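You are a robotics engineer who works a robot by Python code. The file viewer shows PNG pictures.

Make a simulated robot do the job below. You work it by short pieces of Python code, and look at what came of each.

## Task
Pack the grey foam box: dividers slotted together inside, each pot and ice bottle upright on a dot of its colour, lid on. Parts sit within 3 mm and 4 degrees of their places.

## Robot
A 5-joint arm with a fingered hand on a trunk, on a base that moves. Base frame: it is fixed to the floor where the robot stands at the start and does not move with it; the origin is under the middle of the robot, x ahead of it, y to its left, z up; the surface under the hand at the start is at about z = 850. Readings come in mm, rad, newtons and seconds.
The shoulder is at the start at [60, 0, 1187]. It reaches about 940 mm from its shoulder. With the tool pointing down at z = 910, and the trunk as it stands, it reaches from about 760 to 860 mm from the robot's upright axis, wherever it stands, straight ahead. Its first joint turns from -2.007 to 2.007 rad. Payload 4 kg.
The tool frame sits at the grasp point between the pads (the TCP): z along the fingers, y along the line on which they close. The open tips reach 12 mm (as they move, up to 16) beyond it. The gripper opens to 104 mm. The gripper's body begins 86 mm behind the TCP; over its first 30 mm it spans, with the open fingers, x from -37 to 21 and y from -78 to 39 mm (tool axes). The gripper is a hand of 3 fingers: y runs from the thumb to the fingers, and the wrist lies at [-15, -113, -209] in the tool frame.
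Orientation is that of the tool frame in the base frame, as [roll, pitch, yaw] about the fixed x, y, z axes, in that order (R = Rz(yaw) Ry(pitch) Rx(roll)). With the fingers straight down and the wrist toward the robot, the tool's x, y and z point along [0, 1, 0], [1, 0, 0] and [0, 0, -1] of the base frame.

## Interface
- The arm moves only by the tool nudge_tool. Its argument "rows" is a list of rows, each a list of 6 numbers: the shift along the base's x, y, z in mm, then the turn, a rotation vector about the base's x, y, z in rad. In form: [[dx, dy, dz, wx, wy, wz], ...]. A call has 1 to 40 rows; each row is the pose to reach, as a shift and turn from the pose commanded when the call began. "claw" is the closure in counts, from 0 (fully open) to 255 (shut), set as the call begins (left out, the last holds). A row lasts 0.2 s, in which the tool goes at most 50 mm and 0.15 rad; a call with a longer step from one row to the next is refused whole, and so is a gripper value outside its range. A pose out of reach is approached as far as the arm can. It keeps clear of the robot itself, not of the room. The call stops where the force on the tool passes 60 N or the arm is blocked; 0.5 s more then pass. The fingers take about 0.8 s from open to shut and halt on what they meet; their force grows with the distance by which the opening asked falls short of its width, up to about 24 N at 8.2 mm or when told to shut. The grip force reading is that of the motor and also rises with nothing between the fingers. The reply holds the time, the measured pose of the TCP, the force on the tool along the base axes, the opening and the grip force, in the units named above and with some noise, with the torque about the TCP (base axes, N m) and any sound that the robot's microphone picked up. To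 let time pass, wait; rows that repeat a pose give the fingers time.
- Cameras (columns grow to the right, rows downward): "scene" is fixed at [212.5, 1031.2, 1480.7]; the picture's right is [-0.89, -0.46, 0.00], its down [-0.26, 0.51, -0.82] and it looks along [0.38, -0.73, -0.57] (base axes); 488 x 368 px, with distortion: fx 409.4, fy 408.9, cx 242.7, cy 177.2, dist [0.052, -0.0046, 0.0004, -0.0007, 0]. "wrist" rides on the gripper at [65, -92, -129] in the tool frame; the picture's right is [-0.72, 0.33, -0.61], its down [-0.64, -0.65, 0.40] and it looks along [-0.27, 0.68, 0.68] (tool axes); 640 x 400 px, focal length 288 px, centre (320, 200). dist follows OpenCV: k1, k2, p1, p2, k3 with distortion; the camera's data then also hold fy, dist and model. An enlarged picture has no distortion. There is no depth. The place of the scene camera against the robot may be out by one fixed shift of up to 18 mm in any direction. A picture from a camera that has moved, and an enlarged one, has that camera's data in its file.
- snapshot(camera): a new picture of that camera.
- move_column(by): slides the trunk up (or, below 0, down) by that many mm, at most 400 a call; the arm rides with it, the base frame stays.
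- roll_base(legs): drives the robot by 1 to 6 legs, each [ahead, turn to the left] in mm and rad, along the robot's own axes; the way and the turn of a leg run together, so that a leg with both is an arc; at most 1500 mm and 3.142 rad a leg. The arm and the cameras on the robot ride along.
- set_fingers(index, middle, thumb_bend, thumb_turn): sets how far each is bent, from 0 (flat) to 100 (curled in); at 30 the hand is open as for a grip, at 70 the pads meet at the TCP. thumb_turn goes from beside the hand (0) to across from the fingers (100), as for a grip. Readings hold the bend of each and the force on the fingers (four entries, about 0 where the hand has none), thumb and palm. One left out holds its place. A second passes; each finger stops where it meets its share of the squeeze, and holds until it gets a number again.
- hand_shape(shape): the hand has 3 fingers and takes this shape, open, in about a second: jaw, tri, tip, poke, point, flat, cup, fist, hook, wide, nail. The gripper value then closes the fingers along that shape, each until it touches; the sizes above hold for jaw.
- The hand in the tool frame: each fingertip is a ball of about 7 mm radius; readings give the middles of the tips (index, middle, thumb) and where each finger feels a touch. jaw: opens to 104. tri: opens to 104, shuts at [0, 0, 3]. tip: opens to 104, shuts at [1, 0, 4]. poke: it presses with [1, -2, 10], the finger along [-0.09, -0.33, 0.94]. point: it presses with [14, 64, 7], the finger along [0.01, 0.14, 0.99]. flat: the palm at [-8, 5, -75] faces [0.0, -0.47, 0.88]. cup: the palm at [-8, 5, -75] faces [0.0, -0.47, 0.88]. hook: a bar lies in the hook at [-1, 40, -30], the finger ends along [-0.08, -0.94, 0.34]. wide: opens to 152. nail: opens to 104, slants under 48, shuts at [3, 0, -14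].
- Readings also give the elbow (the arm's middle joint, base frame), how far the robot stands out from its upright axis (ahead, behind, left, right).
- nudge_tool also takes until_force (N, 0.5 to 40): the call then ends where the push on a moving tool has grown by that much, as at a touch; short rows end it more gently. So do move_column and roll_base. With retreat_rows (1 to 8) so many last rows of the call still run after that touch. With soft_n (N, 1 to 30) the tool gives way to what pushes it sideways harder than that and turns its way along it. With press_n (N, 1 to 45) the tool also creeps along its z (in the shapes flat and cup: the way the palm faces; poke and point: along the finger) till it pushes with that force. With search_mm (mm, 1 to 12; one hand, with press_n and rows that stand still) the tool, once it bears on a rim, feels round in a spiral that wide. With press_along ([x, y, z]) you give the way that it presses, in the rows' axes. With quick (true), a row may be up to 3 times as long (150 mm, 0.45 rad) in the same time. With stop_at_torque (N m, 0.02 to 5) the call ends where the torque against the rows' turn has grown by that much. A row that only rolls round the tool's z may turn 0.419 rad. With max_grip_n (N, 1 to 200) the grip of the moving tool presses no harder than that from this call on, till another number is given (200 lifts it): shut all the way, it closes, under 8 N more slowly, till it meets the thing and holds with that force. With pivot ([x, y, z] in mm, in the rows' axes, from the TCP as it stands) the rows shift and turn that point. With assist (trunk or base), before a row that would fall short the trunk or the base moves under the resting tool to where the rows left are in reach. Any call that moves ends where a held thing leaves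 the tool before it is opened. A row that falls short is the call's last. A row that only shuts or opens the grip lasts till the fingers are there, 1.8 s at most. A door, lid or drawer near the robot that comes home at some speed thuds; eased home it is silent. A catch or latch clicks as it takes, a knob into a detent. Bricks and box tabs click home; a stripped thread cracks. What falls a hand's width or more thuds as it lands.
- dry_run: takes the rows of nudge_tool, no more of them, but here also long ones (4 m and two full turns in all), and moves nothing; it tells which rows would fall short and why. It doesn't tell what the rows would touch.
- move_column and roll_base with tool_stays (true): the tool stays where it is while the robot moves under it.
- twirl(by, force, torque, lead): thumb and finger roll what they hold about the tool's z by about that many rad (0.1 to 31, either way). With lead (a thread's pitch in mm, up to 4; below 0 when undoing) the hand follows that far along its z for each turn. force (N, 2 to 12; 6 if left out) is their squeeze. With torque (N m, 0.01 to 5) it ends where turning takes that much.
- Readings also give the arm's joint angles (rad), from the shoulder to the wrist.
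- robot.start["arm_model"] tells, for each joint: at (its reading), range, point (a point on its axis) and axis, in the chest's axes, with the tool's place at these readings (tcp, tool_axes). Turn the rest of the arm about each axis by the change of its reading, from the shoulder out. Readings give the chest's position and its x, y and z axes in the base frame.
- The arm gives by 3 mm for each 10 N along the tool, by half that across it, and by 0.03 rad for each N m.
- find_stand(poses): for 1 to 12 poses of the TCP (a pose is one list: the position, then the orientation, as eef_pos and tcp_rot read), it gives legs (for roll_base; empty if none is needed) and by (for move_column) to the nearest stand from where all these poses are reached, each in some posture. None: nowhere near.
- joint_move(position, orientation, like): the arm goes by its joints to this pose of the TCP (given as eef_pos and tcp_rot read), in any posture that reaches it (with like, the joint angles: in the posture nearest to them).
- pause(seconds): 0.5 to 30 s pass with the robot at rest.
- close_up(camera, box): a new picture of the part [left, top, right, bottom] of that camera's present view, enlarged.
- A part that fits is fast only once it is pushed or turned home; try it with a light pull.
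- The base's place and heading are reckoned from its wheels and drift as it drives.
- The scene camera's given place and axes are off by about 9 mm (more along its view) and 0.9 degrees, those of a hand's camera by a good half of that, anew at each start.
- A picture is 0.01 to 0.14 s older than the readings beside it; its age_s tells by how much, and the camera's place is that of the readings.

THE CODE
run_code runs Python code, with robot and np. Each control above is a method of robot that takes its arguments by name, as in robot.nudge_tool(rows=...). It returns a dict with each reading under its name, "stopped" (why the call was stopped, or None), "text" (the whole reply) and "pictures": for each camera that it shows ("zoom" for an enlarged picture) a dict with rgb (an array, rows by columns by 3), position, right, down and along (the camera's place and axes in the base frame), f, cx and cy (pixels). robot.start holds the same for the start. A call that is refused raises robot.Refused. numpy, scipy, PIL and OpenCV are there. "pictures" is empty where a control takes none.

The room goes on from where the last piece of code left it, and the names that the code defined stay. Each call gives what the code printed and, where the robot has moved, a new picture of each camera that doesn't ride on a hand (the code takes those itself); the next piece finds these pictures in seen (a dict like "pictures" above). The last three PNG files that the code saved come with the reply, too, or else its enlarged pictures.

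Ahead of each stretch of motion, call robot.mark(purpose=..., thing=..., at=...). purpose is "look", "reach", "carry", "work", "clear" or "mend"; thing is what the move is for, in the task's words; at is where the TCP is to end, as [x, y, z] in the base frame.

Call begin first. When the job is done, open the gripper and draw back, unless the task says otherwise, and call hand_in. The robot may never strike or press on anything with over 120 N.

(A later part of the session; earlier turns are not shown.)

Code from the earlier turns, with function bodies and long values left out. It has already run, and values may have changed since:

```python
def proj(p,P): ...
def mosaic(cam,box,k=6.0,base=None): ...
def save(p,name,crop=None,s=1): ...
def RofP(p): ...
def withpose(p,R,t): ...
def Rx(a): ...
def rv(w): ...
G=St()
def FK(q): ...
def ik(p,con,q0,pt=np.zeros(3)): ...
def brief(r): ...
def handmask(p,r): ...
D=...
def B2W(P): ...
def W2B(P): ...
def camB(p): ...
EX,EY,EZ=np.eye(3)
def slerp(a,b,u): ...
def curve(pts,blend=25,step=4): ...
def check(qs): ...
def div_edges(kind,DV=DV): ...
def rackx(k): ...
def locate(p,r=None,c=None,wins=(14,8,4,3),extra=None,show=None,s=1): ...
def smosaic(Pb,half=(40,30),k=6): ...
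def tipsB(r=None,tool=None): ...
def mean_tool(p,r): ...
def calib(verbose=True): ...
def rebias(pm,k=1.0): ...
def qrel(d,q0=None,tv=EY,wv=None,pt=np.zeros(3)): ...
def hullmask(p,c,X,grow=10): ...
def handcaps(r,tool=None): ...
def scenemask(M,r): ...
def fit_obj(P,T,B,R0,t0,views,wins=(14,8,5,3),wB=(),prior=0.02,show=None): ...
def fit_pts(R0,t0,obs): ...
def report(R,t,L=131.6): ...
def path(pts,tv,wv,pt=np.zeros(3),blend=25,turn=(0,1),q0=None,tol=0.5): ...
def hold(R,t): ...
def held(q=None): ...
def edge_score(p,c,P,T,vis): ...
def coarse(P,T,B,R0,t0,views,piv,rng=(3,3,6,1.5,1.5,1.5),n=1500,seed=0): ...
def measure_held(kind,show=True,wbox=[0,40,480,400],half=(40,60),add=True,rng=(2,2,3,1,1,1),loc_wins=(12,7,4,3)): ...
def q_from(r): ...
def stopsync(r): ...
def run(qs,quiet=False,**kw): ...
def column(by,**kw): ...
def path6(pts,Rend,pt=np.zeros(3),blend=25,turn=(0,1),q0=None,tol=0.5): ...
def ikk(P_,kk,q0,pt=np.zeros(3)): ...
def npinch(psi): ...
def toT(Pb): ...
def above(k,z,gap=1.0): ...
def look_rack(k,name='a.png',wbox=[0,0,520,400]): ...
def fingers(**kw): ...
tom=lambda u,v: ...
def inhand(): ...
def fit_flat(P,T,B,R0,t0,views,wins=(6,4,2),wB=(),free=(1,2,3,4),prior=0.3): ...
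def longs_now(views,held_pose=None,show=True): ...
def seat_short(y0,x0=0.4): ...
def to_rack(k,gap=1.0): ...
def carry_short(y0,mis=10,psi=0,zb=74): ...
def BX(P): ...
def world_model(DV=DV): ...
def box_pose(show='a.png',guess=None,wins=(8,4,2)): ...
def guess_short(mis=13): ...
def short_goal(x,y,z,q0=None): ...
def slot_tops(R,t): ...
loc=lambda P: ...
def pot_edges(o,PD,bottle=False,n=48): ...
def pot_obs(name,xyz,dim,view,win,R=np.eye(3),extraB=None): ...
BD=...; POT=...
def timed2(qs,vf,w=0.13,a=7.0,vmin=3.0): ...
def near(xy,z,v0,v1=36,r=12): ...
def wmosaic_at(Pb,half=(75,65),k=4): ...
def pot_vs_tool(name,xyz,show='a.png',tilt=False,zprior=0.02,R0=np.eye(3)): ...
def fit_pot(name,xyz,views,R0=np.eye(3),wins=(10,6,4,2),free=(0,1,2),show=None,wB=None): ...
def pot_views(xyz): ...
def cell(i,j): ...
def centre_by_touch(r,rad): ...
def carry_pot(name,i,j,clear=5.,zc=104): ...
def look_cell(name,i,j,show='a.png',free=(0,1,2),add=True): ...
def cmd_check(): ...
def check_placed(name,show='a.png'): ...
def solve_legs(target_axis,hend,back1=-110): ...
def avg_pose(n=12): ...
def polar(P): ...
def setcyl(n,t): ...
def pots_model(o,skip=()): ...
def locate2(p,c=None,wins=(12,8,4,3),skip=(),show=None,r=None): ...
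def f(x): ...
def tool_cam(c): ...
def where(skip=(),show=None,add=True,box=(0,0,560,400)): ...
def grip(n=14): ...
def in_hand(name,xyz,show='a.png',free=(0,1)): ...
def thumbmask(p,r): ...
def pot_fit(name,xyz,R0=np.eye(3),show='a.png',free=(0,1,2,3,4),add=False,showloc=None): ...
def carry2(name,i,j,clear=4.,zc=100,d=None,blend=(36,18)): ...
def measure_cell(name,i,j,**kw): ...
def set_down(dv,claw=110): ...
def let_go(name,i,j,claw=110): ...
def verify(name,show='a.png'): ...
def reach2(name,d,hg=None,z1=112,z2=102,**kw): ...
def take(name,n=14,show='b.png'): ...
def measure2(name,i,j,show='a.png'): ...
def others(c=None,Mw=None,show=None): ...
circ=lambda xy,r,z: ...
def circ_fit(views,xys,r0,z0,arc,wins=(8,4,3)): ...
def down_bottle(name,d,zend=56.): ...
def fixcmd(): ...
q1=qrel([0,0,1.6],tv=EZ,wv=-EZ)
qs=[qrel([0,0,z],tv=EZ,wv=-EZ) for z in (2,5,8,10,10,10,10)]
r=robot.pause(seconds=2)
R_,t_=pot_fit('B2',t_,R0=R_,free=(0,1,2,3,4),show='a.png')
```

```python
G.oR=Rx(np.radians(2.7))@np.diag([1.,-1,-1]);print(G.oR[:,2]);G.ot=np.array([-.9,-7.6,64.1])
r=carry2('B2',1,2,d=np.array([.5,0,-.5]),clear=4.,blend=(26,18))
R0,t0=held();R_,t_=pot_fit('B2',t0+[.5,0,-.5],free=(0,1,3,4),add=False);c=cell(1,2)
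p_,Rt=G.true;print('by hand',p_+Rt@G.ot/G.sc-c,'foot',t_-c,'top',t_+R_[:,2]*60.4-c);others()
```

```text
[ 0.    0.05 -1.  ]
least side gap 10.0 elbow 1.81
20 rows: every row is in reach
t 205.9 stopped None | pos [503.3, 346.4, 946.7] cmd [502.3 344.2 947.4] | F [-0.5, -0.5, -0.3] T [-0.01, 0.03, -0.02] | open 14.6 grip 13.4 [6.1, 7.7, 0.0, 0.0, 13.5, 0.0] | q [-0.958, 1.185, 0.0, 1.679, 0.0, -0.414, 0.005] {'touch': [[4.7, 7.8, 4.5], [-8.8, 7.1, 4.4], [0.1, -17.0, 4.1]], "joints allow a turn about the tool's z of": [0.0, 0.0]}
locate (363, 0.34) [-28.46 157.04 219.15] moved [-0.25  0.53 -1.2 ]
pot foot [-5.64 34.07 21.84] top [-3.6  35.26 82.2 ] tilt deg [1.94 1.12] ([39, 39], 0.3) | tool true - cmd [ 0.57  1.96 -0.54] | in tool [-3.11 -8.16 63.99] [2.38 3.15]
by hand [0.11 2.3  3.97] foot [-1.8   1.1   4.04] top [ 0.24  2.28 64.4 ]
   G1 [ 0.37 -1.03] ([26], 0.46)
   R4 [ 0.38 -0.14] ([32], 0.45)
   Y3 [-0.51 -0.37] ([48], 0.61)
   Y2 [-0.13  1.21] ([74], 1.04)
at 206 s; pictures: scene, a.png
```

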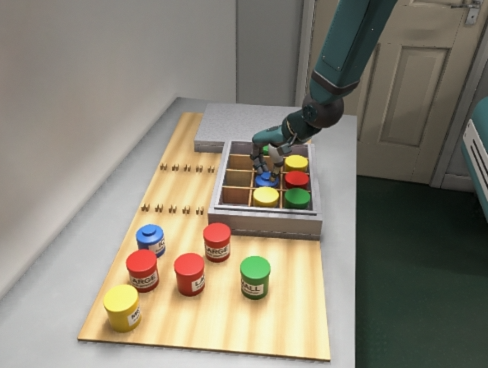

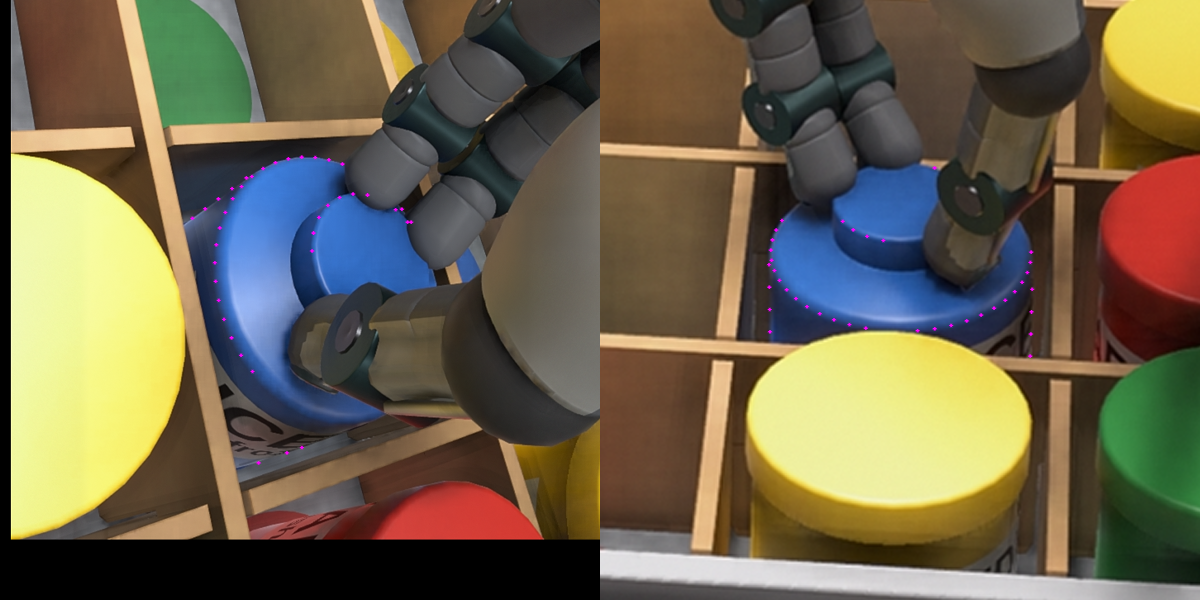

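```python
def set_down(dv):
    q1=qrel(np.array(dv)*[1,1,.55],tv=EZ);q2=qrel(dv,tv=EZ)
    r=run([q1,q2]);return r
r=set_down([.8,-1.7,-3.6])
R0,t0=held();R_,t_=pot_fit('B2',[*(t0+G.d)[:2],D['hf']+.4],free=(0,1,3,4),add=False,show=None);c=cell(1,2);print('foot',t_-c,'top',t_+R_[:,2]*60.4-c)
if np.linalg.norm((t_+R_[:,2]*20-c)[:2])<1.9:
    r=let_go('B2',1,2,claw=158)
    t_=verify('B2')
```

```text
t 206.6 stopped None | pos [503.0, 344.6, 943.3] cmd [503.7 343.  943.8] | F [0.6, -0.6, -1.9] T [0.02, 0.0, -0.04] | open 14.6 grip 14.0 [6.1, 7.8, 0.0, 0.1, 13.5, 0.0] | q [-0.958, 1.194, 0.0, 1.667, 0.0, -0.41, 0.003] {'touch': [[3.5, 8.2, 5.5], [-8.9, 7.3, 4.9], [0.2, -17.2, 4.2]], "joints allow a turn about the tool's z of": [0.0, 0.0]}
locate (365, 0.35) [-27.34 155.27 216.69] moved [ 0.33 -0.04 -0.16]
pot foot [-4.66 31.44 18.25] top [-2.13 32.2  78.59] tilt deg [2.39 0.72] ([36, 32], 0.61) | tool true - cmd [0.77 1.78 0.63] | in tool [-3.61 -7.69 65.22] [2.35 3.76]
foot [-0.82 -1.53  0.45] top [ 1.7  -0.78 60.79]
t 208.1 stopped None | pos [503.0, 344.5, 943.8] cmd [503.7 343.  943.8] | F [-0.1, -0.1, 0.1] T [-0.03, -0.02, 0.0] | open 39.8 grip 0.1 [0.0, 0.1, 0.0, 0.0, 0.0, 0.0] | q [-0.956, 1.194, 0.0, 1.667, 0.0, -0.41, 0.003] {'mean force': [-0.11, 0.09, -0.36], "joints allow a turn about the tool's z of": [0.0, 0.0]}
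[[6.0, 25.8, 3.3], [-11.2, 26.8, 4.3], [-0.3, -28.1, 2.7]] None
locate (358, 0.38) [-27.45 155.11 217.2 ] moved [ 0.35 -0.16 -0.15]
pot foot [-3.68 32.52 18.31] top [-3.68 32.52 78.71] tilt deg [0. 0.] ([43, 48], 0.51) | tool true - cmd [0.64 1.59 1.16] | in tool [-1.91 -7.79 65.68] [0.18 2.53]
B2 off its dot [ 0.16 -0.46  0.51] | standing: wrist [ 0.28 -0.84] scene [ 0.36 -1.18]
at 208 s; pictures: scene, a.png
```

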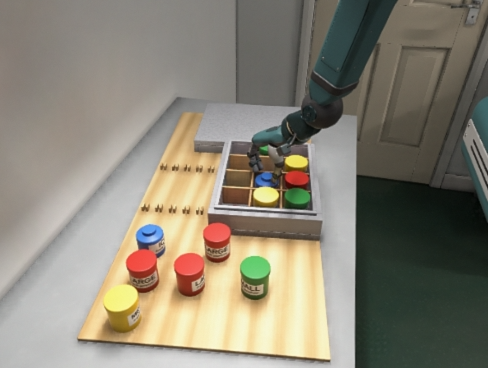

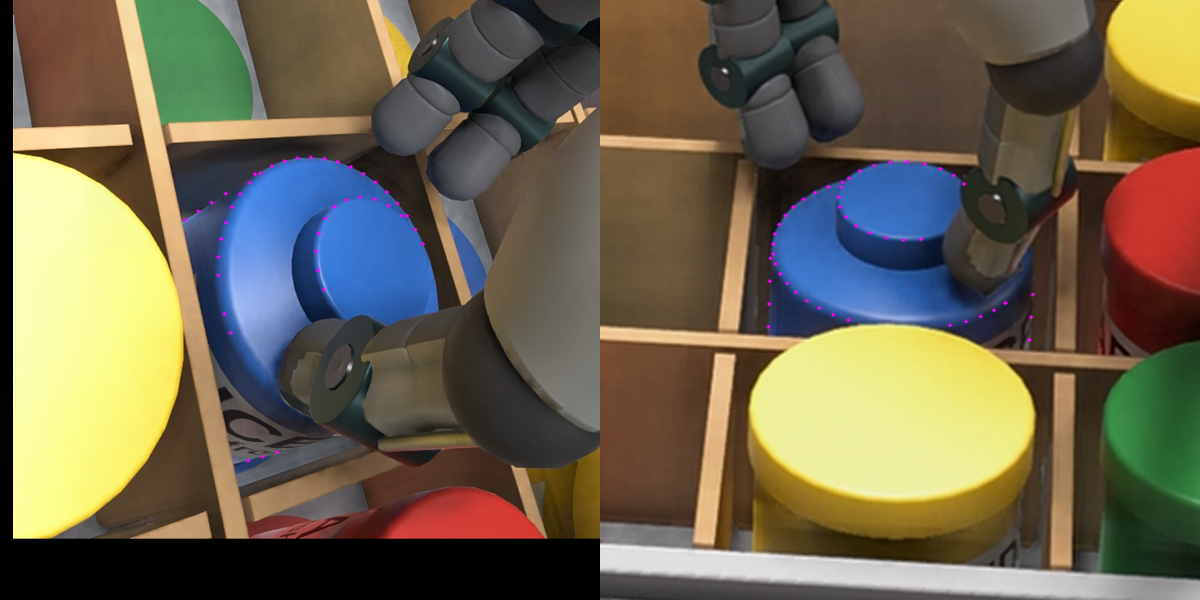

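```python
r=reach2('B1',np.array([.5,.6,-.3]),hg=60.4,z1=114,z2=104)
g,d=where(show=None);print('want',POT['B1'],60.4)
M2=mosaic('wrist',[245,190,385,330],k=5);save(M2,'a.png');Ms=smosaic([*POT['B1'],50],half=(40,30));save(Ms,'b.png',s=2)
```

```text
elbow 1.71
17 rows: every row is in reach
t 211.9 stopped None | pos [631.2, 602.9, 925.2] cmd [631.  603.1 925.2] | F [-0.6, -0.5, -0.3] T [0.01, 0.01, -0.02] | open 40.1 grip 0.1 [0.0, 0.0, 0.1, 0.0, 0.0, 0.0] | q [-1.386, 1.428, 0.0, 1.087, 0.0, -0.014, 0.003] {"joints allow a turn about the tool's z of": [0.0, 0.0]}
locate (135, 0.59) [149.34 309.8  201.09] moved [-2.02 -1.69 -1.8 ]
grasp point [222.93 210.26  59.85] minus commanded [ 0.92 -0.16 -0.85] turn mrad [  8.27 -11.49  -0.39]
want [222.51 211.01] 60.4
at 212 s; pictures: scene, a.png, b.png
```

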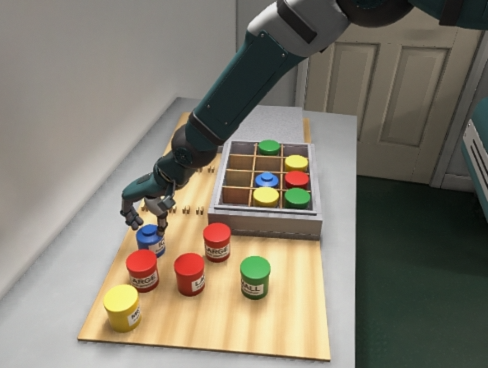

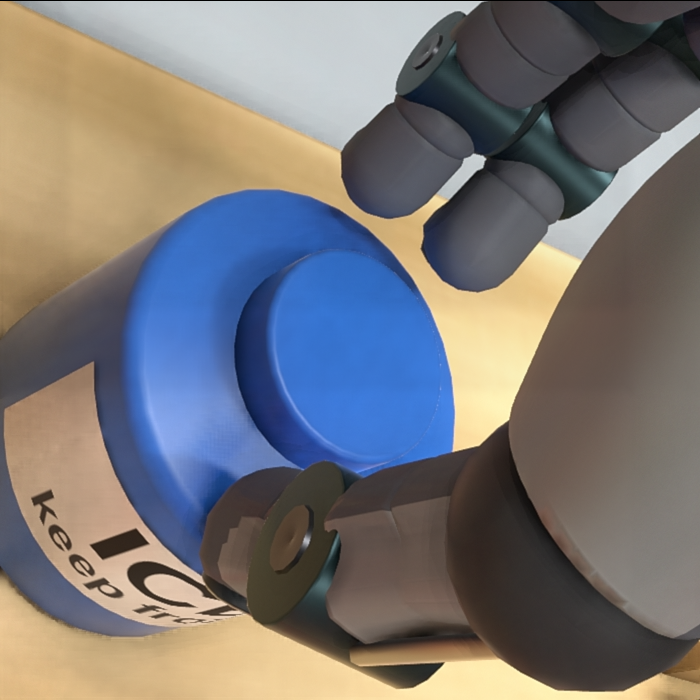

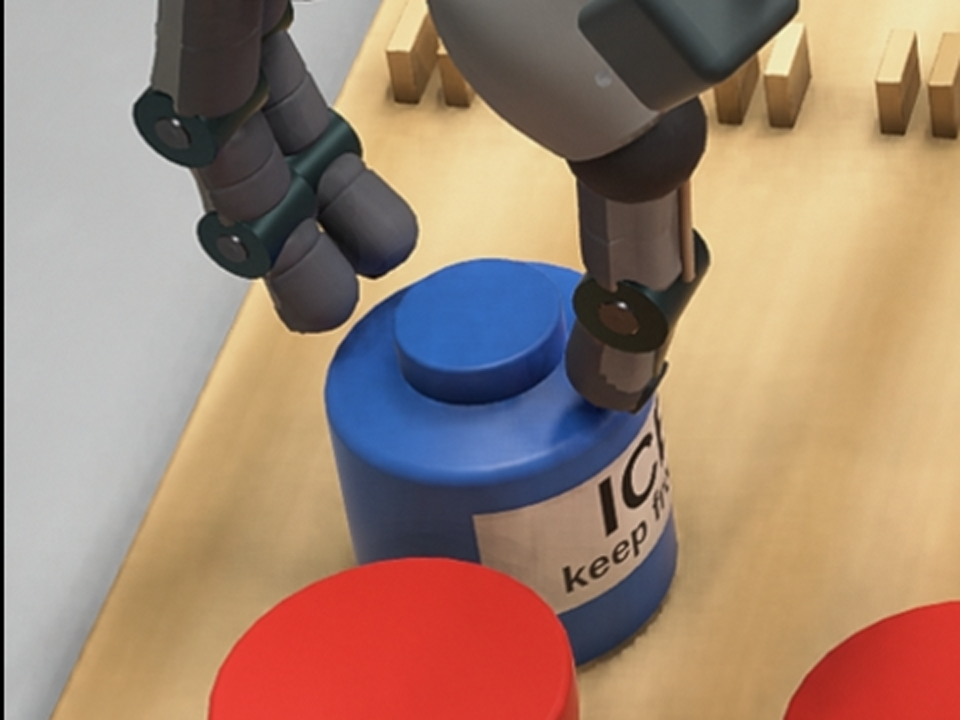

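```python
r=robot.nudge_tool(rows=[[0]*6]*3,claw=255,max_grip_n=14);G.r=r;G.log.append(r);brief(r);print(r['fingertips'],r['bend'])
R_,t_=pot_fit('B1',[*POT['B1'],0],free=(0,1,2,3,4),show='a.png')
```

```text
t 213.6 stopped None | pos [630.9, 602.8, 925.5] cmd [631.  603.1 925.2] | F [-0.1, -0.5, 0.2] T [-0.01, 0.01, 0.02] | open 17.4 grip 10.9 [7.3, 2.4, 0.1, 0.0, 10.1, 0.0] | q [-1.386, 1.426, 0.0, 1.089, 0.0, -0.014, 0.003] {'mean force': [-0.06, 0.07, 0.12], 'touch': [[4.3, 12.0, 4.8], [-7.3, 8.9, 3.8], [0.3, -13.6, 4.4]], "joints allow a turn about the tool's z of": [0.0, 0.0]}
[[6.5, 15.2, 3.5], [-10.5, 14.9, 4.0], [0.0, -18.8, 2.5]] [63.0, 64.0, 62.0, 100.0]
locate (103, 0.47) [148.91 310.03 201.49] moved [-2.04 -1.54 -1.6 ]
pot foot [222.   211.13  -0.15] top [221.14 210.99  60.24] tilt deg [-0.81 -0.13] ([56, 47], 0.58) | tool true - cmd [ 0.47 -0.16 -0.28] | in tool [-1.   -1.33 64.52] [ 0.22 -0.2 ]
at 214 s; pictures: scene, a.png
```

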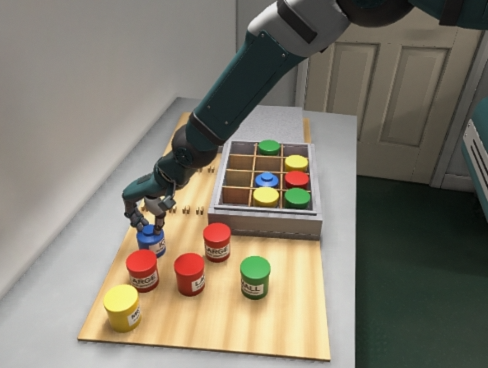

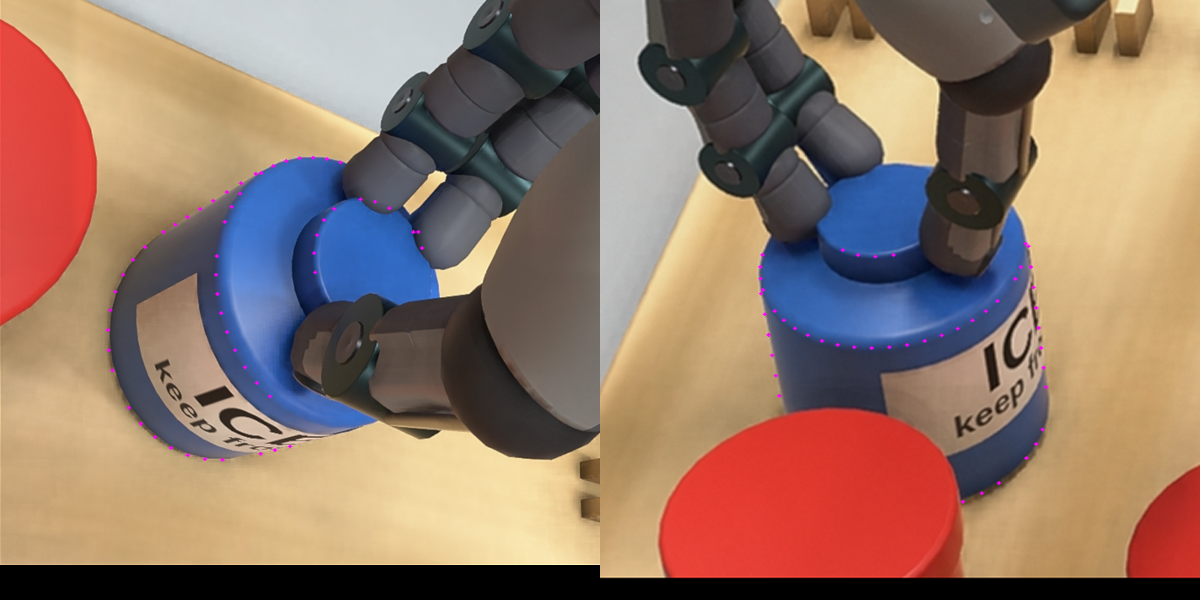

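```python
robot.mark(purpose='carry',thing='ice bottle',at=list(map(float,B2W(cell(1,1))+[0,0,64.5])))
qs=[qrel([0,0,z],tv=EZ,wv=-EZ) for z in (2,6,10,12,12,12)]
r=run(qs);print(r['fingertips'],r['bend'])
R_,t_=pot_fit('B1',t_+[0,0,11.3],R0=np.eye(3),free=(0,1,2,3,4),show='a.png')
```

```text
TEXT time: 215.5 | eef_pos: [631.8, 603.1, 937.6] | tcp_rot: [-3.137, -0.001, 1.666] | force: [0.9, 0.1, 0.3] | mean force: [0.42, -0.56, -0.47] | torque: [0.01, -0.02, -0.03] | opening: 10.3 | gripper_force: 13.9 | shape: jaw | bend: [71.0, 71.0, 67.0, 100.0] | finger forces: [0.1, 0.3, 0.0, 0.0, 0.0, 0.0] | fingertips: [[4.
t 215.5 stopped stopped in row 6: the held thing left the tool; the commanded pose is now the measured one | pos [631.8, 603.1, 937.6] cmd [631.1 602.8 938.4] | F [0.9, 0.1, 0.3] T [0.01, -0.02, -0.03] | open 10.3 grip 13.9 [0.1, 0.3, 0.0, 0.0, 0.0, 0.0] | q [-1.386, 1.391, 0.0, 1.122, 0.0, -0.014, 0.003] {'mean force': [0.42, -0.56, -0.47], "joints allow a turn about the tool's z of": [0.0, 0.0], 'stopped in row 6': 'the held thing left the tool; the commanded pose is now the measured one'}
[[4.9, 5.2, 2.2], [-10.9, 7.1, 2.0], [0.8, -4.4, 0.4]] [71.0, 71.0, 67.0, 100.0]
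locate (108, 0.56) [149.31 309.87 214.32] moved [-2.74 -1.95 -0.06]
pot foot [221.23 215.93  13.73] top [222.31 211.94  73.99] tilt deg [ 1.03 -3.79] ([8, 14], 0.16) | tool true - cmd [ 0.24 -0.1  -0.79] | in tool [ 3.8  -3.22 63.24] [-2.74  2.51]
at 218 s; pictures: scene, a.png
```

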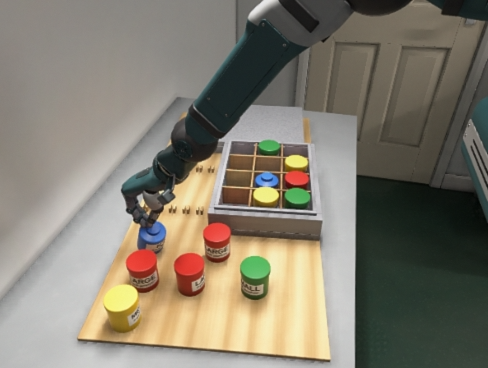

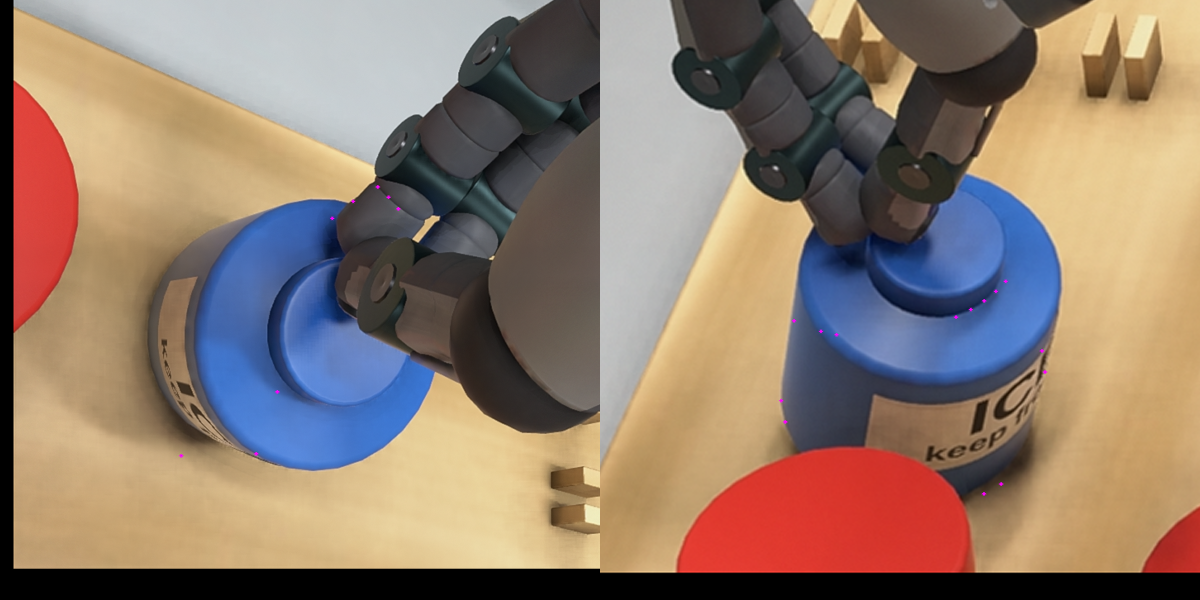

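```python
M2=mosaic('wrist',[205,165,385,350],k=4);c2=withpose(M2,RofP(G.c),G.c['position']);Ms=smosaic([222,211,40],half=(40,30))
V=[(M2,c2,handmask(M2,G.r)),(Ms,Ms,scenemask(Ms,G.r))]
best=[]
for tl in (10,14,18):
  for az in np.radians(np.arange(100,200,15)):
    for dx in (-3,0,3):
      for dy in (-3,0,3):
        u=np.array([np.cos(az),np.sin(az),0]);R=rv(np.cross(EZ,u)*np.radians(tl));piv=np.array([222+dx,211+dy,0])+27*u;t=piv-R@(27*u);sc_=0
        for p,c,m in V:
            P,T=pot_edges(R.T@(c['position']-t),BD,True);X=P@R.T+t;uv=proj(c,X).round().astype(int);ok=(uv[:,0]>0)&(uv[:,0]<m.shape[1])&(uv[:,1]>0)&(uv[:,1]<m.shape[0]);ok[ok]&=~m[uv[ok,1],uv[ok,0]]
            sc_+=edge_score(p,c,X,T@R.T,ok)
        best.append((sc_,tl,az,R,t))
best.sort(key=lambda b:-b[0]);print([(round(b[0]),b[1],round(np.degrees(b[2]))) for b in best[:4]])
R_,t_,st=fit_pot('B1',best[0][4],V,R0=best[0][3],free=(0,1,2,3,4),show='a.png',wins=(14,9,6,4,2))
print(t_,np.degrees(R_[:2,2]),st,'cap top',t_+R_[:,2]*60.4)
p_,Rt=G.true;print('tips',np.array(G.r['fingertips'])@Rt.T/G.sc+p_)
save(Ms,'b.png',s=2)
```

```text
[(781, 10, 175), (698, 14, 160), (695, 10, 190), (672, 10, 175)]
[228.42 201.95   7.48] [-15.24   9.18] ([54, 66], 0.39) cap top [212.35 211.62  64.9 ]
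tips [[229.01 213.85  74.35]
 [225.71 198.41  74.43]
 [218.67 213.08  76.05]]
at 220 s; pictures: a.png, b.png
```

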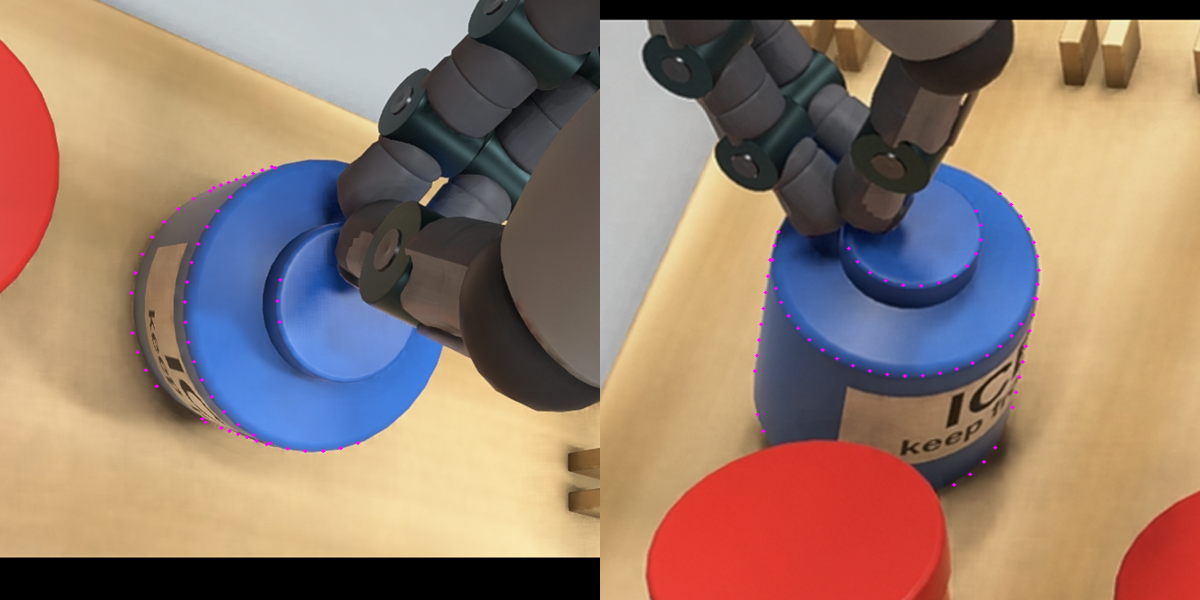

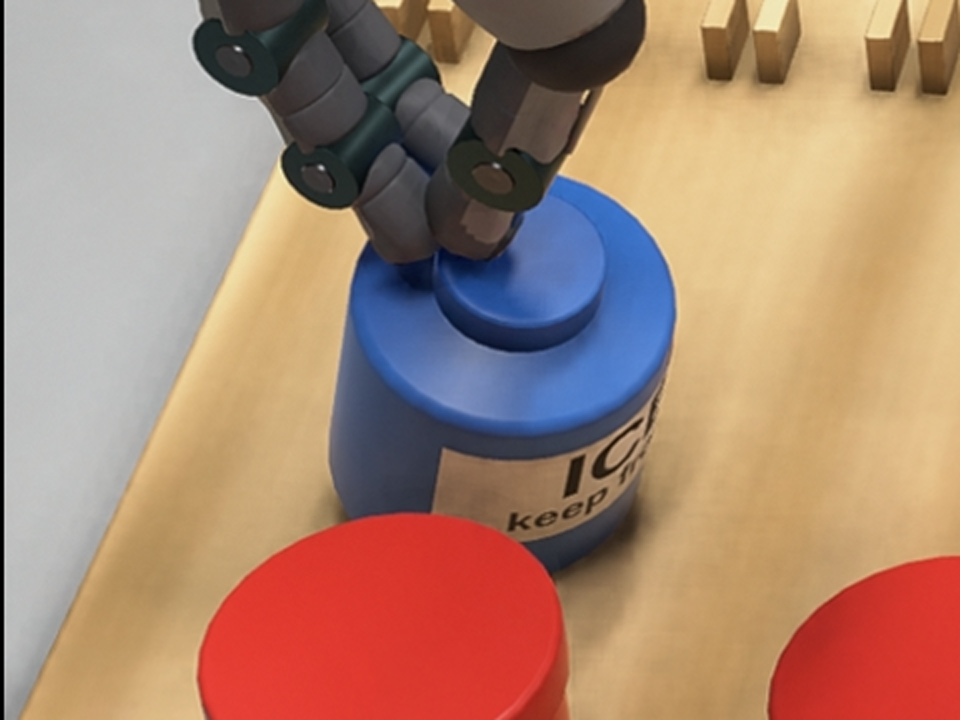

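```python
fixcmd()
robot.mark(purpose='mend',thing='ice bottle',at=list(map(float,B2W([229.4,201.3,62.5]))))
qs=[qrel(np.array([10.5,-7.5,0])*u,tv=EZ,wv=-EZ) for u in (.08,.22,.38,.54,.7,.86,1)]
r=run(qs)
r=run([qrel([-1,-.5,1.5],tv=EZ,wv=-EZ),qrel([-2,-1,2],tv=EZ,wv=-EZ)],claw=158)
G.cyl.pop('B1',None)
R_,t_=pot_fit('B1',[229.4,201.3,0],free=(0,1,2,3,4),show='a.png')
```

```text
every row is in reach | commanded minus mine [-0.2  0.7 -0.2]
t 224.2 stopped None | pos [644.1, 599.7, 937.6] cmd [643.6 601.  938.2] | F [0.2, 0.0, 0.5] T [0.04, 0.02, 0.0] | open 0.0 grip 14.9 [0.1, 0.0, 0.0, 0.0, 0.1, 0.1] | q [-1.381, 1.422, 0.0, 1.045, 0.0, 0.033, -0.002] {"joints allow a turn about the tool's z of": [0.0, 0.0]}
t 225.1 stopped None | pos [643.4, 599.0, 938.8] cmd [642.1 599.3 940.2] | F [-1.4, -0.4, -0.5] T [0.01, 0.01, 0.0] | open 34.3 grip 0.1 [0.0, 0.0, 0.0, 0.1, 0.0, 0.1] | q [-1.379, 1.412, 0.0, 1.061, 0.0, 0.026, 0.005] {"joints allow a turn about the tool's z of": [0.0, 0.0]}
locate (84, 0.67) [157.06 302.06 216.9 ] moved [-3.45 -1.84 -1.18]
pot foot [229.9  200.07  -5.66] top [228.09 197.98  54.68] tilt deg [-1.71 -1.99] ([39, 54], 0.78) | tool true - cmd [-0.41 -0.61  0.39] | in tool [-3.75 -0.65 85.7 ] [-1.71 -0.28]
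at 225 s; pictures: scene, a.png
```

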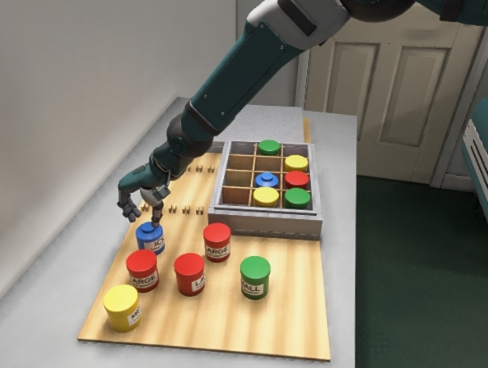

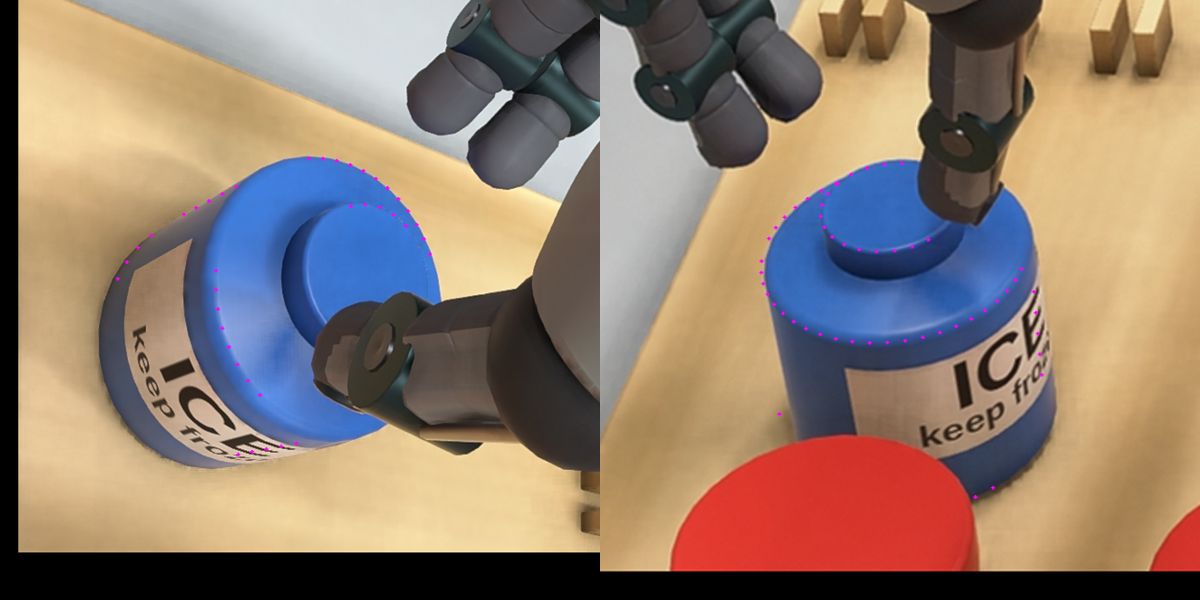

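```python
R_,t_=pot_fit('B1',[226,205.5,0],free=(0,1),show='a.png')
print('scene only',fit_pot('B1',t_,G.V[1:],free=(0,1),wins=(8,4,2))[1],'wrist only',fit_pot('B1',t_,G.V[:1],free=(0,1),wins=(8,4,2))[1])
# the hand's tips in the scene picture, to pin the tool's true place
p_,Rt=G.true;print(p_,W2B(G.p),W2B(G.r['eef_pos']))
```

```text
locate (84, 0.69) [157.04 302.01 216.87] moved [-3.47 -1.89 -1.21]
pot foot [225.47 203.12   0.  ] top [225.47 203.12  60.4 ] tilt deg [0. 0.] ([55, 74], 0.78) | tool true - cmd [-0.4  -0.62  0.34] | in tool [-2.27 -5.82 79.91] [0.75 0.68]
scene only [225.47 203.48   0.  ] wrist only [225.8  202.69   0.  ]
[230.44 202.66  79.38] [230.84 203.29  79.04] [231.86 202.53  77.64]
at 225 s; pictures: a.png
```

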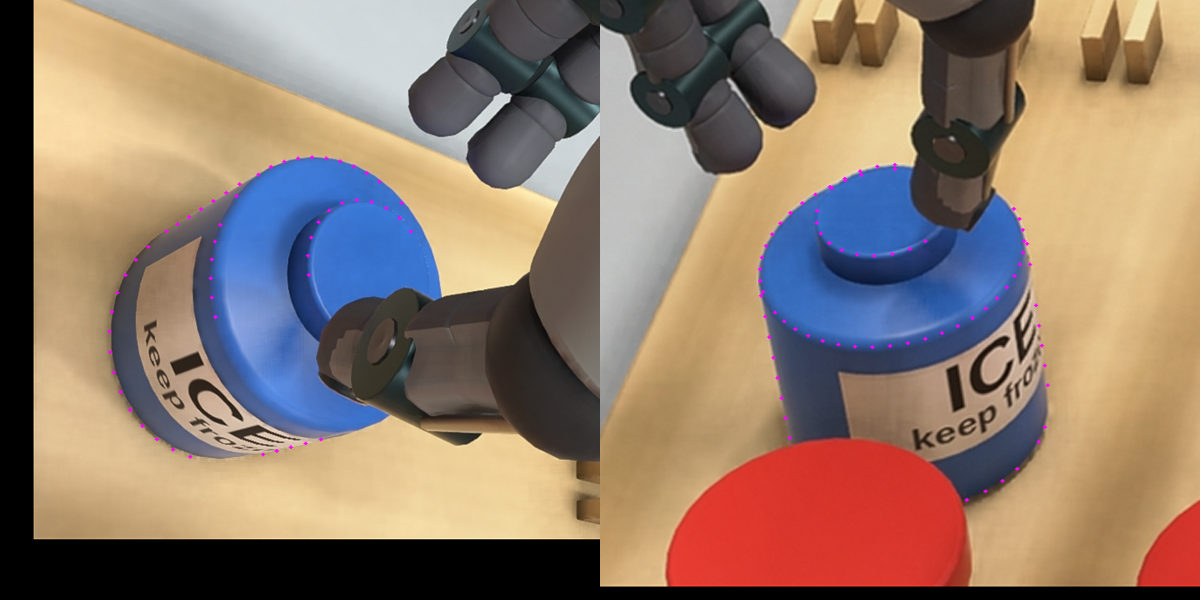

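```python
POT['B1']=np.array([225.5,203.3]);setcyl('B1',[*POT['B1'],0]);fixcmd()
UB=np.array([-.042,.054,-1]);UB/=np.linalg.norm(UB);GB=np.array([-1.5,-1.3,3.5])
t=np.array([*POT['B1'],58.7])-np.array([.4,-.2,-.2])
robot.mark(purpose='mend',thing='ice bottle',at=list(map(float,B2W(t)+[0,0,3.5])))
qa=path([B2W(t+[0,0,9]),B2W(t)],UB,EZ,pt=GB,blend=5,turn=(0,.6))
qs=timed2(qa,lambda p,u:5,a=3,vmin=2)
if check(qs): r=run(qs)
R_,t_=pot_fit('B1',[*POT['B1'],0],free=(0,1),show='a.png')
def tip_heights():
    p_,Rt=G.true;T=np.array(G.r['fingertips'])@Rt.T/G.sc+p_;print('tips (box)',T.round(1).tolist());return T
tip_heights();Mw=G.Mw;c=locate2(Mw);p_,Rt=tool_cam(c);print('with the bottle as a mark: axis point',p_+Rt@GB/G.sc,'up in tool',Rt.T@EZ*1000)
```

```text
every row is in reach | commanded minus mine [ 0.27 -1.12 -0.32]
5 rows: every row is in reach
t 226.4 stopped None | pos [638.4, 599.0, 923.6] cmd [637.7 598.9 923.4] | F [0.4, 0.3, -0.2] T [-0.01, 0.0, 0.01] | open 38.9 grip 0.1 [0.0, 0.0, 0.0, 0.1, 0.1, 0.0] | q [-1.382, 1.436, 0.0, 1.1, 0.0, -0.094, -0.059] {"joints allow a turn about the tool's z of": [0.0, 0.0]}
locate (94, 0.51) [143.14 308.72 191.39] moved [-2.89  0.05 -1.87]
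pot foot [225.44 203.14   0.  ] top [225.44 203.14  60.4 ] tilt deg [0. 0.] ([53, 62], 0.66) | tool true - cmd [0.31 0.33 0.95] | in tool [-0.12 -5.24 63.64] [-1.97  3.91]
tips (box) [[254.1, 203.2, 61.0], [249.2, 187.0, 61.8], [200.0, 212.6, 58.6]]
locate (126, 0.72) [143.66 308.36 191.39] moved [-2.38 -0.31 -1.87]
with the bottle as a mark: axis point [225.75 203.8   59.44] up in tool [ -33.57   65.17 -997.31]
at 226 s; pictures: scene, a.png
```

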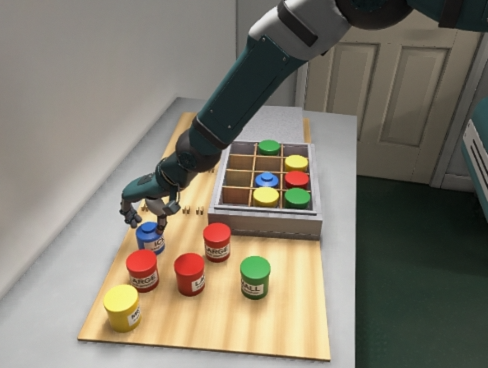

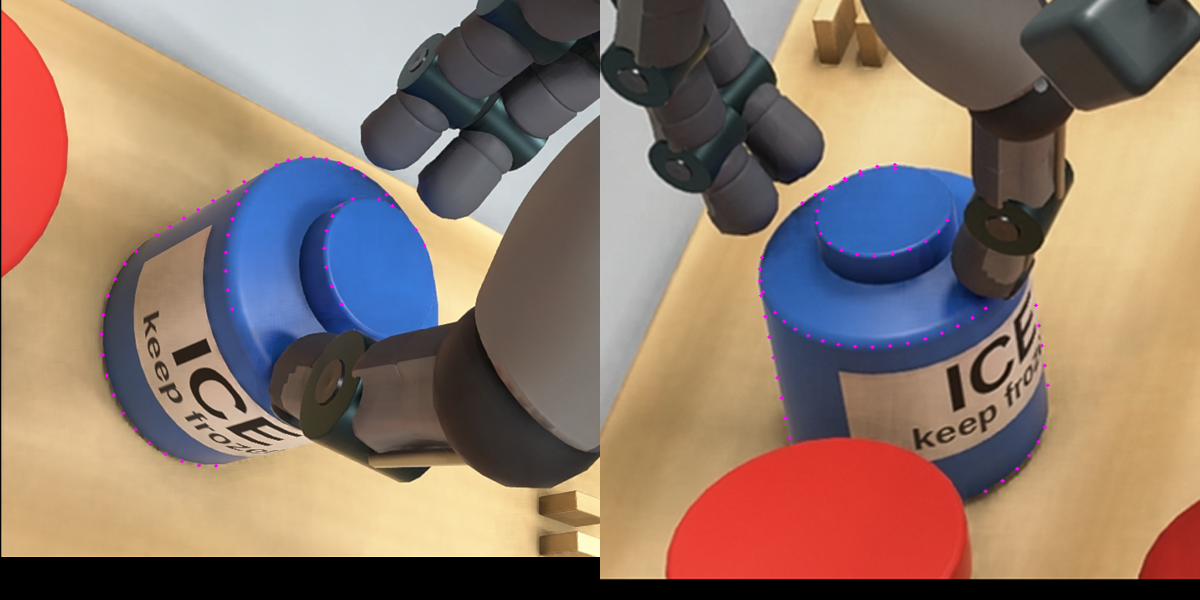

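```python
q1=qrel([0,0,-.6],tv=UB,wv=EZ)
r=run([q1]*7,claw=255,max_grip_n=11);print(r['fingertips'],r['bend'])
R_,t_=pot_fit('B1',[*POT['B1'],0],free=(0,1,3,4),show='a.png');tip_heights()
p_,Rt=G.true;print('touches',[None if t is None else (Rt@t/G.sc+p_).round(1).tolist() for t in r.get('touch',[])])
```

```text
t 228.6 stopped None | pos [638.6, 599.2, 923.6] cmd [637.7 598.9 922.8] | F [-0.5, 0.5, 0.6] T [0.02, 0.0, 0.01] | open 18.4 grip 8.2 [5.7, 2.0, 0.1, 0.0, 7.0, 0.1] | q [-1.384, 1.436, 0.0, 1.098, 0.0, -0.094, -0.059] {'mean force': [-0.25, 0.36, 0.36], 'touch': [[2.6, 10.3, 4.6], [-8.7, 10.1, 4.0], [-1.3, -14.9, 4.9]], "joints allow a turn about the tool's z of": [0.0, 0.0]}
[[5.3, 13.6, 4.4], [-10.6, 15.0, 4.0], [-0.7, -20.6, 2.4]] [64.0, 64.0, 60.0, 100.0]
locate (94, 0.45) [143.32 309.28 191.42] moved [-2.98  0.51 -1.84]
pot foot [225.09 202.18   0.  ] top [224.49 202.59  60.4 ] tilt deg [-0.57  0.39] ([53, 46], 0.63) | tool true - cmd [0.45 0.53 1.84] | in tool [-1.26 -5.46 63.96] [-1.86  3.32]
tips (box) [[241.7, 206.3, 60.0], [238.5, 190.8, 61.1], [207.4, 210.3, 59.8]]
touches [[237.8, 204.6, 59.7], [234.4, 194.0, 60.7], [212.8, 208.0, 57.8]]
at 229 s; pictures: scene, a.png
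```

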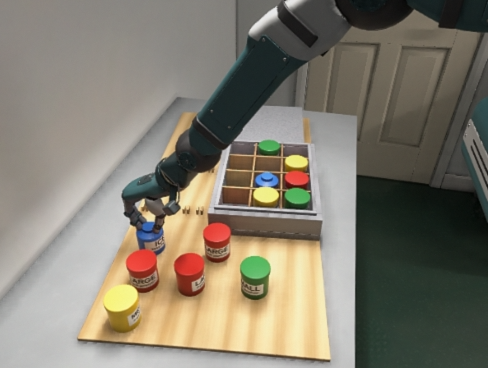

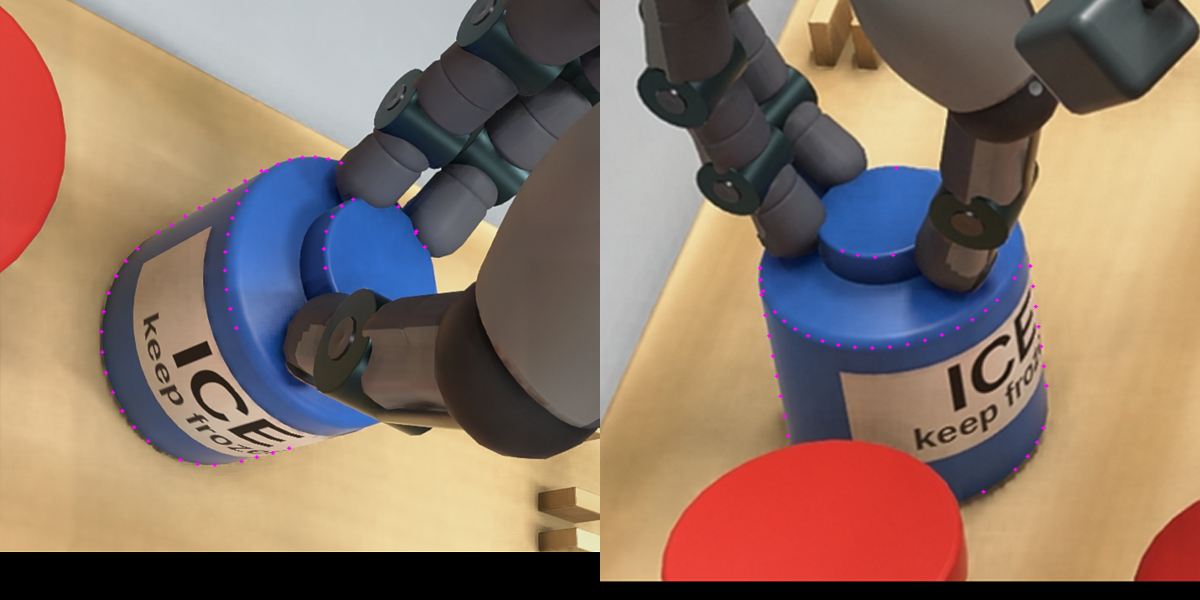

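```python
q1=qrel([-.8,.2,-1.7],tv=UB,wv=EZ)
r=run([q1]*3,claw=196);print(r['fingertips'],r['bend'])
r=run([q1]*5,claw=255,max_grip_n=11);print(r['fingertips'],r['bend'])
R_,t_=pot_fit('B1',[*POT['B1'],0],free=(0,1,3,4),show='a.png');tip_heights()
p_,Rt=G.true;print('touches',[None if t is None else (Rt@t/G.sc+p_).round(1).tolist() for t in r.get('touch',[])])
```

```text
t 229.4 stopped None | pos [637.6, 600.6, 922.0] cmd [636.8 598.7 921.1] | F [0.6, 0.7, 2.4] T [0.04, 0.0, -0.02] | open 23.0 grip 0.0 [0.3, 0.4, 0.1, 0.0, 1.2, 0.0] | q [-1.384, 1.438, 0.0, 1.1, 0.0, -0.096, -0.059] {'mean force': [0.27, -0.07, 2.2], 'touch': [[3.3, 12.0, 6.7], [-6.8, 16.3, 11.7], [-1.4, -24.6, 12.4]], "joints allow a turn about the tool's z of": [0.0, 0.0]}
[[5.3, 16.8, 5.2], [-12.1, 17.8, 4.3], [-0.4, -22.8, 2.9]] [62.0, 62.0, 58.0, 100.0]
t 230.7 stopped None | pos [636.0, 599.8, 923.0] cmd [636.8 598.7 921.1] | F [0.8, 0.3, 2.8] T [0.03, -0.03, 0.0] | open 16.8 grip 11.3 [9.2, 4.1, 0.2, 0.0, 11.9, 0.0] | q [-1.384, 1.435, 0.0, 1.103, 0.0, -0.094, -0.059] {'mean force': [0.68, 0.2, 3.74], 'touch': [[2.6, 8.7, 6.2], [-10.3, 9.9, 5.2], [-1.8, -16.5, 5.0]], "joints allow a turn about the tool's z of": [0.0, 0.0]}
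[[6.2, 12.4, 4.4], [-10.0, 14.9, 3.8], [0.2, -19.9, 2.9]] [66.0, 64.0, 60.0, 100.0]
locate (94, 0.44) [143.03 308.34 190.9 ] moved [-1.72 -1.56 -1.29]
pot foot [223.17 202.71   0.  ] top [222.92 202.77  60.4 ] tilt deg [-0.24  0.06] ([47, 44], 0.5) | tool true - cmd [1.   0.93 1.8 ] | in tool [-2.22 -6.53 62.17] [-1.74  3.33]
tips (box) [[240.6, 208.2, 58.1], [238.4, 192.1, 59.4], [208.1, 211.4, 57.8]]
touches [[236.1, 205.7, 56.2], [233.7, 193.1, 57.7], [210.9, 208.5, 56.0]]
at 231 s; pictures: scene, a.png
```

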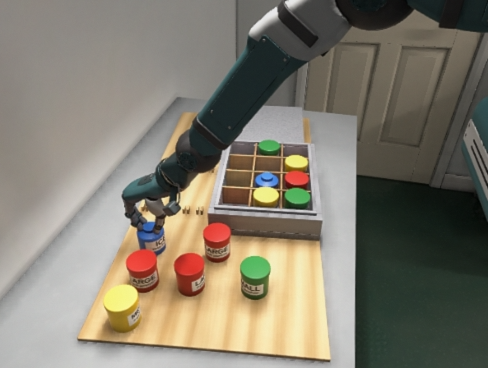

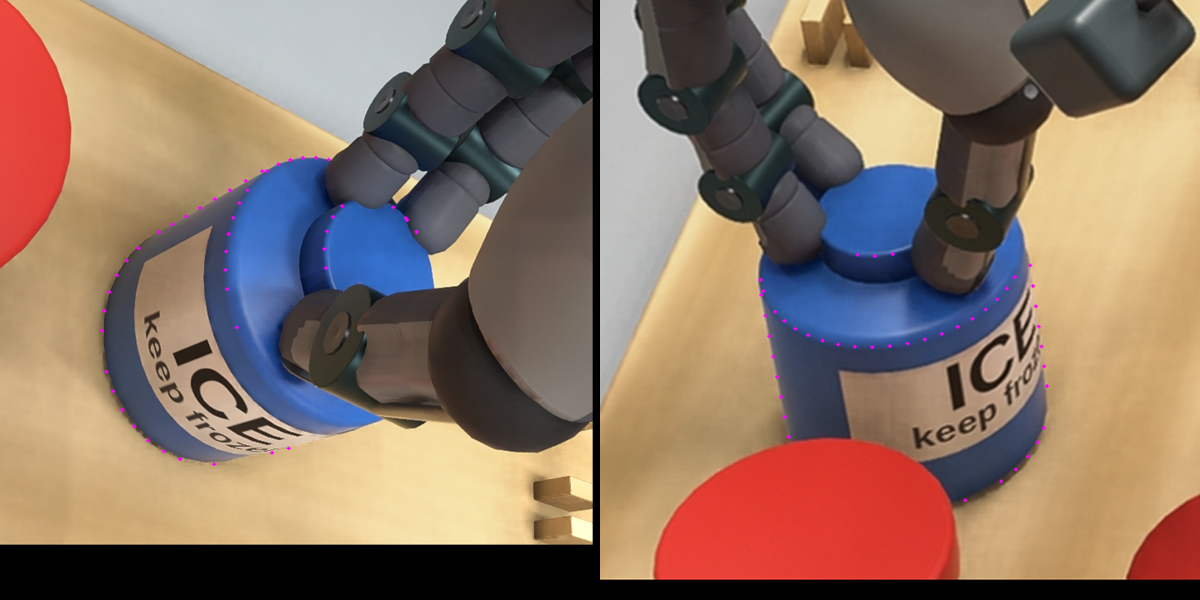

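```python
robot.mark(purpose='carry',thing='ice bottle',at=list(map(float,B2W(cell(1,1))+[0,0,63])))
qs=[qrel([0,0,z],tv=UB,wv=EZ) for z in (2,5,9,12,13,13,13,13,13)]
r=run(qs);print(r['fingertips'],r['bend'])
R_,t_=pot_fit('B1',t_+[0,0,10],R0=np.eye(3),free=(0,1,2,3,4),show='a.png')
```

```text
t 232.5 stopped None | pos [638.2, 600.3, 934.5] cmd [636.8 598.7 934.1] | F [0.9, -0.2, -1.0] T [0.02, 0.0, 0.02] | open 15.9 grip 10.7 [7.1, 4.4, 0.0, 0.0, 11.2, 0.0] | q [-1.384, 1.405, 0.0, 1.131, 0.0, -0.093, -0.059] {'mean force': [-0.39, -0.24, -1.32], 'touch': [[4.0, 7.0, 4.8], [-8.9, 9.7, 5.3], [-1.4, -16.1, 3.8]], "joints allow a turn about the tool's z of": [0.0, 0.0]}
[[7.5, 11.1, 3.4], [-10.0, 14.9, 3.8], [0.2, -20.4, 2.9]] [67.0, 64.0, 61.0, 100.0]
locate (102, 0.61) [143.14 308.68 201.7 ] moved [-2.74  0.15 -0.02]
pot foot [223.45 202.24  10.4 ] top [222.57 202.21  70.79] tilt deg [-0.84 -0.03] ([49, 48], 0.4) | tool true - cmd [ 0.89  0.74 -0.02] | in tool [-2.21 -6.16 62.89] [-2.13  2.83]
at 233 s; pictures: scene, a.png
```

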